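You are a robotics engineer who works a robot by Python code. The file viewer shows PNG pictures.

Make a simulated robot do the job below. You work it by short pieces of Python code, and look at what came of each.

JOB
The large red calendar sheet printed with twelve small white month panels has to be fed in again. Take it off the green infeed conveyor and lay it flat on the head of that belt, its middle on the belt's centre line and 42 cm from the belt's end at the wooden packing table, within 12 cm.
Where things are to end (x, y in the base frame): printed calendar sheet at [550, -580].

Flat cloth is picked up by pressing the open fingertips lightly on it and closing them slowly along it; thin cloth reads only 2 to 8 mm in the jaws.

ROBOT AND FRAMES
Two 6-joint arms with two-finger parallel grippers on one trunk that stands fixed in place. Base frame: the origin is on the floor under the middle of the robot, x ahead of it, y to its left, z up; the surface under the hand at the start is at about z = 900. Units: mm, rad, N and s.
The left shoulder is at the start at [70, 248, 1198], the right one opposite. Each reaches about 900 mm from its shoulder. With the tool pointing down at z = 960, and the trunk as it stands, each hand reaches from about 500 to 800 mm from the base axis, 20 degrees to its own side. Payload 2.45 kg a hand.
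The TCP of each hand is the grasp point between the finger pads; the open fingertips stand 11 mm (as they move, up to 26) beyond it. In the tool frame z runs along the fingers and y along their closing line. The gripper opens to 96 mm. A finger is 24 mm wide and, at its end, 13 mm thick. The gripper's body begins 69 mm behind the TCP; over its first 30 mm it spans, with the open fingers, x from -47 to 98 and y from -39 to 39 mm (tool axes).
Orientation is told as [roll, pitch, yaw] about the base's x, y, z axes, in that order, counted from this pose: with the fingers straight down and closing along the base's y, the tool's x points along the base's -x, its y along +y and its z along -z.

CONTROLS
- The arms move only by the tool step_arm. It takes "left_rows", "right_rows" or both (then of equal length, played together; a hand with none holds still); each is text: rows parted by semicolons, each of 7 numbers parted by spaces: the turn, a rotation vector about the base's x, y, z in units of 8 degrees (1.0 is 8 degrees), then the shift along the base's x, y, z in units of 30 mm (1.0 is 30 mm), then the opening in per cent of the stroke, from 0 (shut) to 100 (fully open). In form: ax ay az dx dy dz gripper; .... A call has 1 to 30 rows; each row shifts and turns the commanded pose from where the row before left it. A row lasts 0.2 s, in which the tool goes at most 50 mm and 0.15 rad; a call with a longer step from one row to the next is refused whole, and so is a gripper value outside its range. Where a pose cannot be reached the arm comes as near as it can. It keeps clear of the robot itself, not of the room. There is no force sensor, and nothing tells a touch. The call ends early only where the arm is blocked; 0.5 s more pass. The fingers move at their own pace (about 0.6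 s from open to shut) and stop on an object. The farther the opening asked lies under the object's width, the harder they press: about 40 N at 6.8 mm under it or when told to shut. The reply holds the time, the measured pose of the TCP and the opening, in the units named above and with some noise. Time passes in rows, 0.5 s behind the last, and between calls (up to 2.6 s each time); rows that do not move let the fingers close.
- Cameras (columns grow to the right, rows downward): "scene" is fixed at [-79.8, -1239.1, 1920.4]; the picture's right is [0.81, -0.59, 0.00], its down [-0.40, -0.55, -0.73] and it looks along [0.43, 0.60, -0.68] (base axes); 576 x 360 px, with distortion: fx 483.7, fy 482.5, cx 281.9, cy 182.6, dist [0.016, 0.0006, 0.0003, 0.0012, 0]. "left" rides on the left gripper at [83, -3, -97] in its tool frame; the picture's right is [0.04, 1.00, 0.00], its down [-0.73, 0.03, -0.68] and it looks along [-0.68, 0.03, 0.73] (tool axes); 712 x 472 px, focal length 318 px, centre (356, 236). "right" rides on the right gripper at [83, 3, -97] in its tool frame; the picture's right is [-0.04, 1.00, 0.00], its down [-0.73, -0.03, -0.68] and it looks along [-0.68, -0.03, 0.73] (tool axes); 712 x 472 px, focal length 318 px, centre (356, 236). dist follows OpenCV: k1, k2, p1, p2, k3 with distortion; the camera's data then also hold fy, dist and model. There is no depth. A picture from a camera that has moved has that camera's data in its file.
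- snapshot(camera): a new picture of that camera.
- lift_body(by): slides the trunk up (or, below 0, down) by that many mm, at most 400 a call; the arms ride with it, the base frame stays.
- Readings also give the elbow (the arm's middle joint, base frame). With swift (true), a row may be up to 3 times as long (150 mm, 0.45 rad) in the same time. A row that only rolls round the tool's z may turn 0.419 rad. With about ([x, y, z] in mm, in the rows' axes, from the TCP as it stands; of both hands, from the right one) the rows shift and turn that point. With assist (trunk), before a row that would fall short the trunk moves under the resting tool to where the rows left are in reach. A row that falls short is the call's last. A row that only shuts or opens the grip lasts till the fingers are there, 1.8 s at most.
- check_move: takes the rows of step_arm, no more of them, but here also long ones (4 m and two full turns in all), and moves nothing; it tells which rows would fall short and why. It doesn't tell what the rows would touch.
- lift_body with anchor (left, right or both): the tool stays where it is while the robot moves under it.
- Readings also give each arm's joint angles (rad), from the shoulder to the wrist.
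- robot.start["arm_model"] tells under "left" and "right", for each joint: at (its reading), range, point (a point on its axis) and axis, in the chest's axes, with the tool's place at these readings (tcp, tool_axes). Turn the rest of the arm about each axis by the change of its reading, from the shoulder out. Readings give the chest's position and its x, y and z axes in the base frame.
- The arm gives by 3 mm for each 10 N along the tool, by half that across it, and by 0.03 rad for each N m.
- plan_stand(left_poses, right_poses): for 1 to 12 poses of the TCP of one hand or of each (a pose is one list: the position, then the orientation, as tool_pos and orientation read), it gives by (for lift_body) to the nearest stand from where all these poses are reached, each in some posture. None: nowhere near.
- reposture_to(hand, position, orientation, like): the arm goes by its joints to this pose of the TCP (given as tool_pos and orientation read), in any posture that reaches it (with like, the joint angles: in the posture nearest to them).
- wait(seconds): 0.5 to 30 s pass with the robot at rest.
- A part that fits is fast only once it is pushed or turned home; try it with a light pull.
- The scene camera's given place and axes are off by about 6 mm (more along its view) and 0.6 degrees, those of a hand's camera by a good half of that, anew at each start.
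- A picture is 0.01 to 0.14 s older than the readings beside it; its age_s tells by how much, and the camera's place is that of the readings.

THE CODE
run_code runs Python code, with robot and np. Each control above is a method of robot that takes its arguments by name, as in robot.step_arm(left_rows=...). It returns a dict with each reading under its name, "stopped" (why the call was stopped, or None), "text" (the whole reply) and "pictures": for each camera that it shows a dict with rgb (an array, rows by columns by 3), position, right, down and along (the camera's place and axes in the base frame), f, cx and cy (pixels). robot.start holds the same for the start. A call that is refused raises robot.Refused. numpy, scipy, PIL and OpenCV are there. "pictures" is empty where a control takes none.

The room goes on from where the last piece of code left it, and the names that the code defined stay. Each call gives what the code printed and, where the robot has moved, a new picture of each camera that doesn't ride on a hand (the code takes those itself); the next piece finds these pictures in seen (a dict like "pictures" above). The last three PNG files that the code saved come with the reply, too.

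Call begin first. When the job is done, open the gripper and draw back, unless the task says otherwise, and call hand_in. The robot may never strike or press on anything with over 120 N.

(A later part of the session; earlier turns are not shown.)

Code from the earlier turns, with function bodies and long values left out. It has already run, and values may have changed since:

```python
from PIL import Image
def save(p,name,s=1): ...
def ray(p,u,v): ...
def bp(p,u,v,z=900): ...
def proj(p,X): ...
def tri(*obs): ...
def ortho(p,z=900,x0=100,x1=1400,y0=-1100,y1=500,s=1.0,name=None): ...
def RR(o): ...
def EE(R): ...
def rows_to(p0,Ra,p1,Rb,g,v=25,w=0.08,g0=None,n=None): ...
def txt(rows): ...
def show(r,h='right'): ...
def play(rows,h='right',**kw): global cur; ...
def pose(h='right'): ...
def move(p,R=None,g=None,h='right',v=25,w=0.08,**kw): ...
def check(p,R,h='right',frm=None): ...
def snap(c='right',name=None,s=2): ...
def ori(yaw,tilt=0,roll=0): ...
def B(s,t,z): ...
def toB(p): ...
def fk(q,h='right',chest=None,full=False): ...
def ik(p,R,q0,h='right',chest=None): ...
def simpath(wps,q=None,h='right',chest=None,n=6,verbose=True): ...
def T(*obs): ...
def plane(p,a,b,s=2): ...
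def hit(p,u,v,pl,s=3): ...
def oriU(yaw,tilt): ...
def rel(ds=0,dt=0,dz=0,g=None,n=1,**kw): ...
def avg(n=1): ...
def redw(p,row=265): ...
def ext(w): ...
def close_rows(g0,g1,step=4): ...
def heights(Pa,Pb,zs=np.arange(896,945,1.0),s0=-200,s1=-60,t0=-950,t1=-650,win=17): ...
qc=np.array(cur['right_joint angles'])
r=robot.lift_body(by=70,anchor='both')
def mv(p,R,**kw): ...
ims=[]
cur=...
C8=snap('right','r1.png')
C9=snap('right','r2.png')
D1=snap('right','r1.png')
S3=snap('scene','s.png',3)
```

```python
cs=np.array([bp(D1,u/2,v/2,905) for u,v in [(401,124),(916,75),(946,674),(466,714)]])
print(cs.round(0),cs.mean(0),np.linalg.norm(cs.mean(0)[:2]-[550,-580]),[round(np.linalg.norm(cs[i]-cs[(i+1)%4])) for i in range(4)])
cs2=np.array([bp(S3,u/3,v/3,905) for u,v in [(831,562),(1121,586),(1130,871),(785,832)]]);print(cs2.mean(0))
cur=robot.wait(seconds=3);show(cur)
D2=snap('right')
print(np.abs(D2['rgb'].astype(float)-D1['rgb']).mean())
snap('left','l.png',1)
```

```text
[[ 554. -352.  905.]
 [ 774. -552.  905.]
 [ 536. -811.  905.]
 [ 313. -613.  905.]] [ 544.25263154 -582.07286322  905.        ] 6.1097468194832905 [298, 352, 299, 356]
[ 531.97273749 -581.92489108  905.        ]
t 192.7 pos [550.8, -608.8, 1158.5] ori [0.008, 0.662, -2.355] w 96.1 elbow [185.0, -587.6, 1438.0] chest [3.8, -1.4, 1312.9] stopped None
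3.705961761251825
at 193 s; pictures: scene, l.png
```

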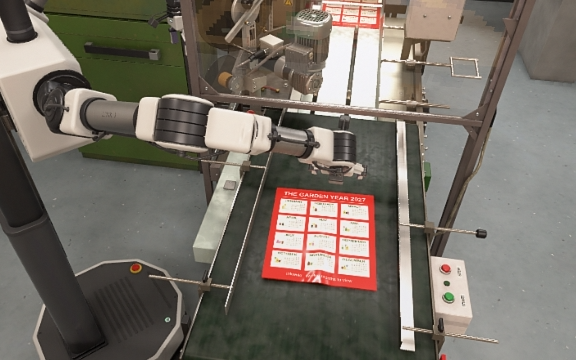

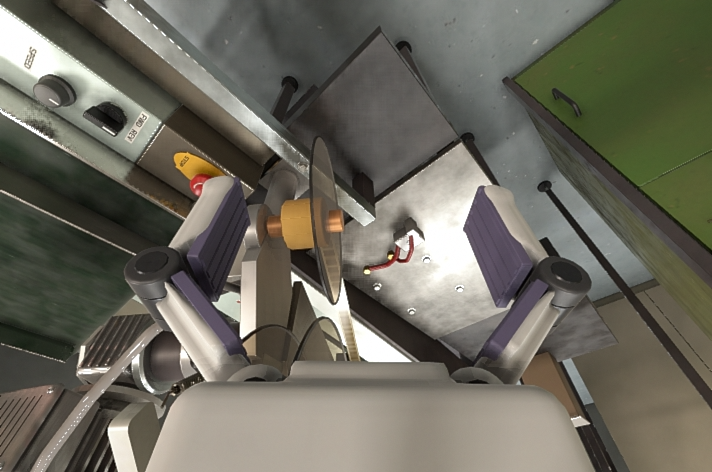

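Request:
hand_in()

```text
Handed in.
```

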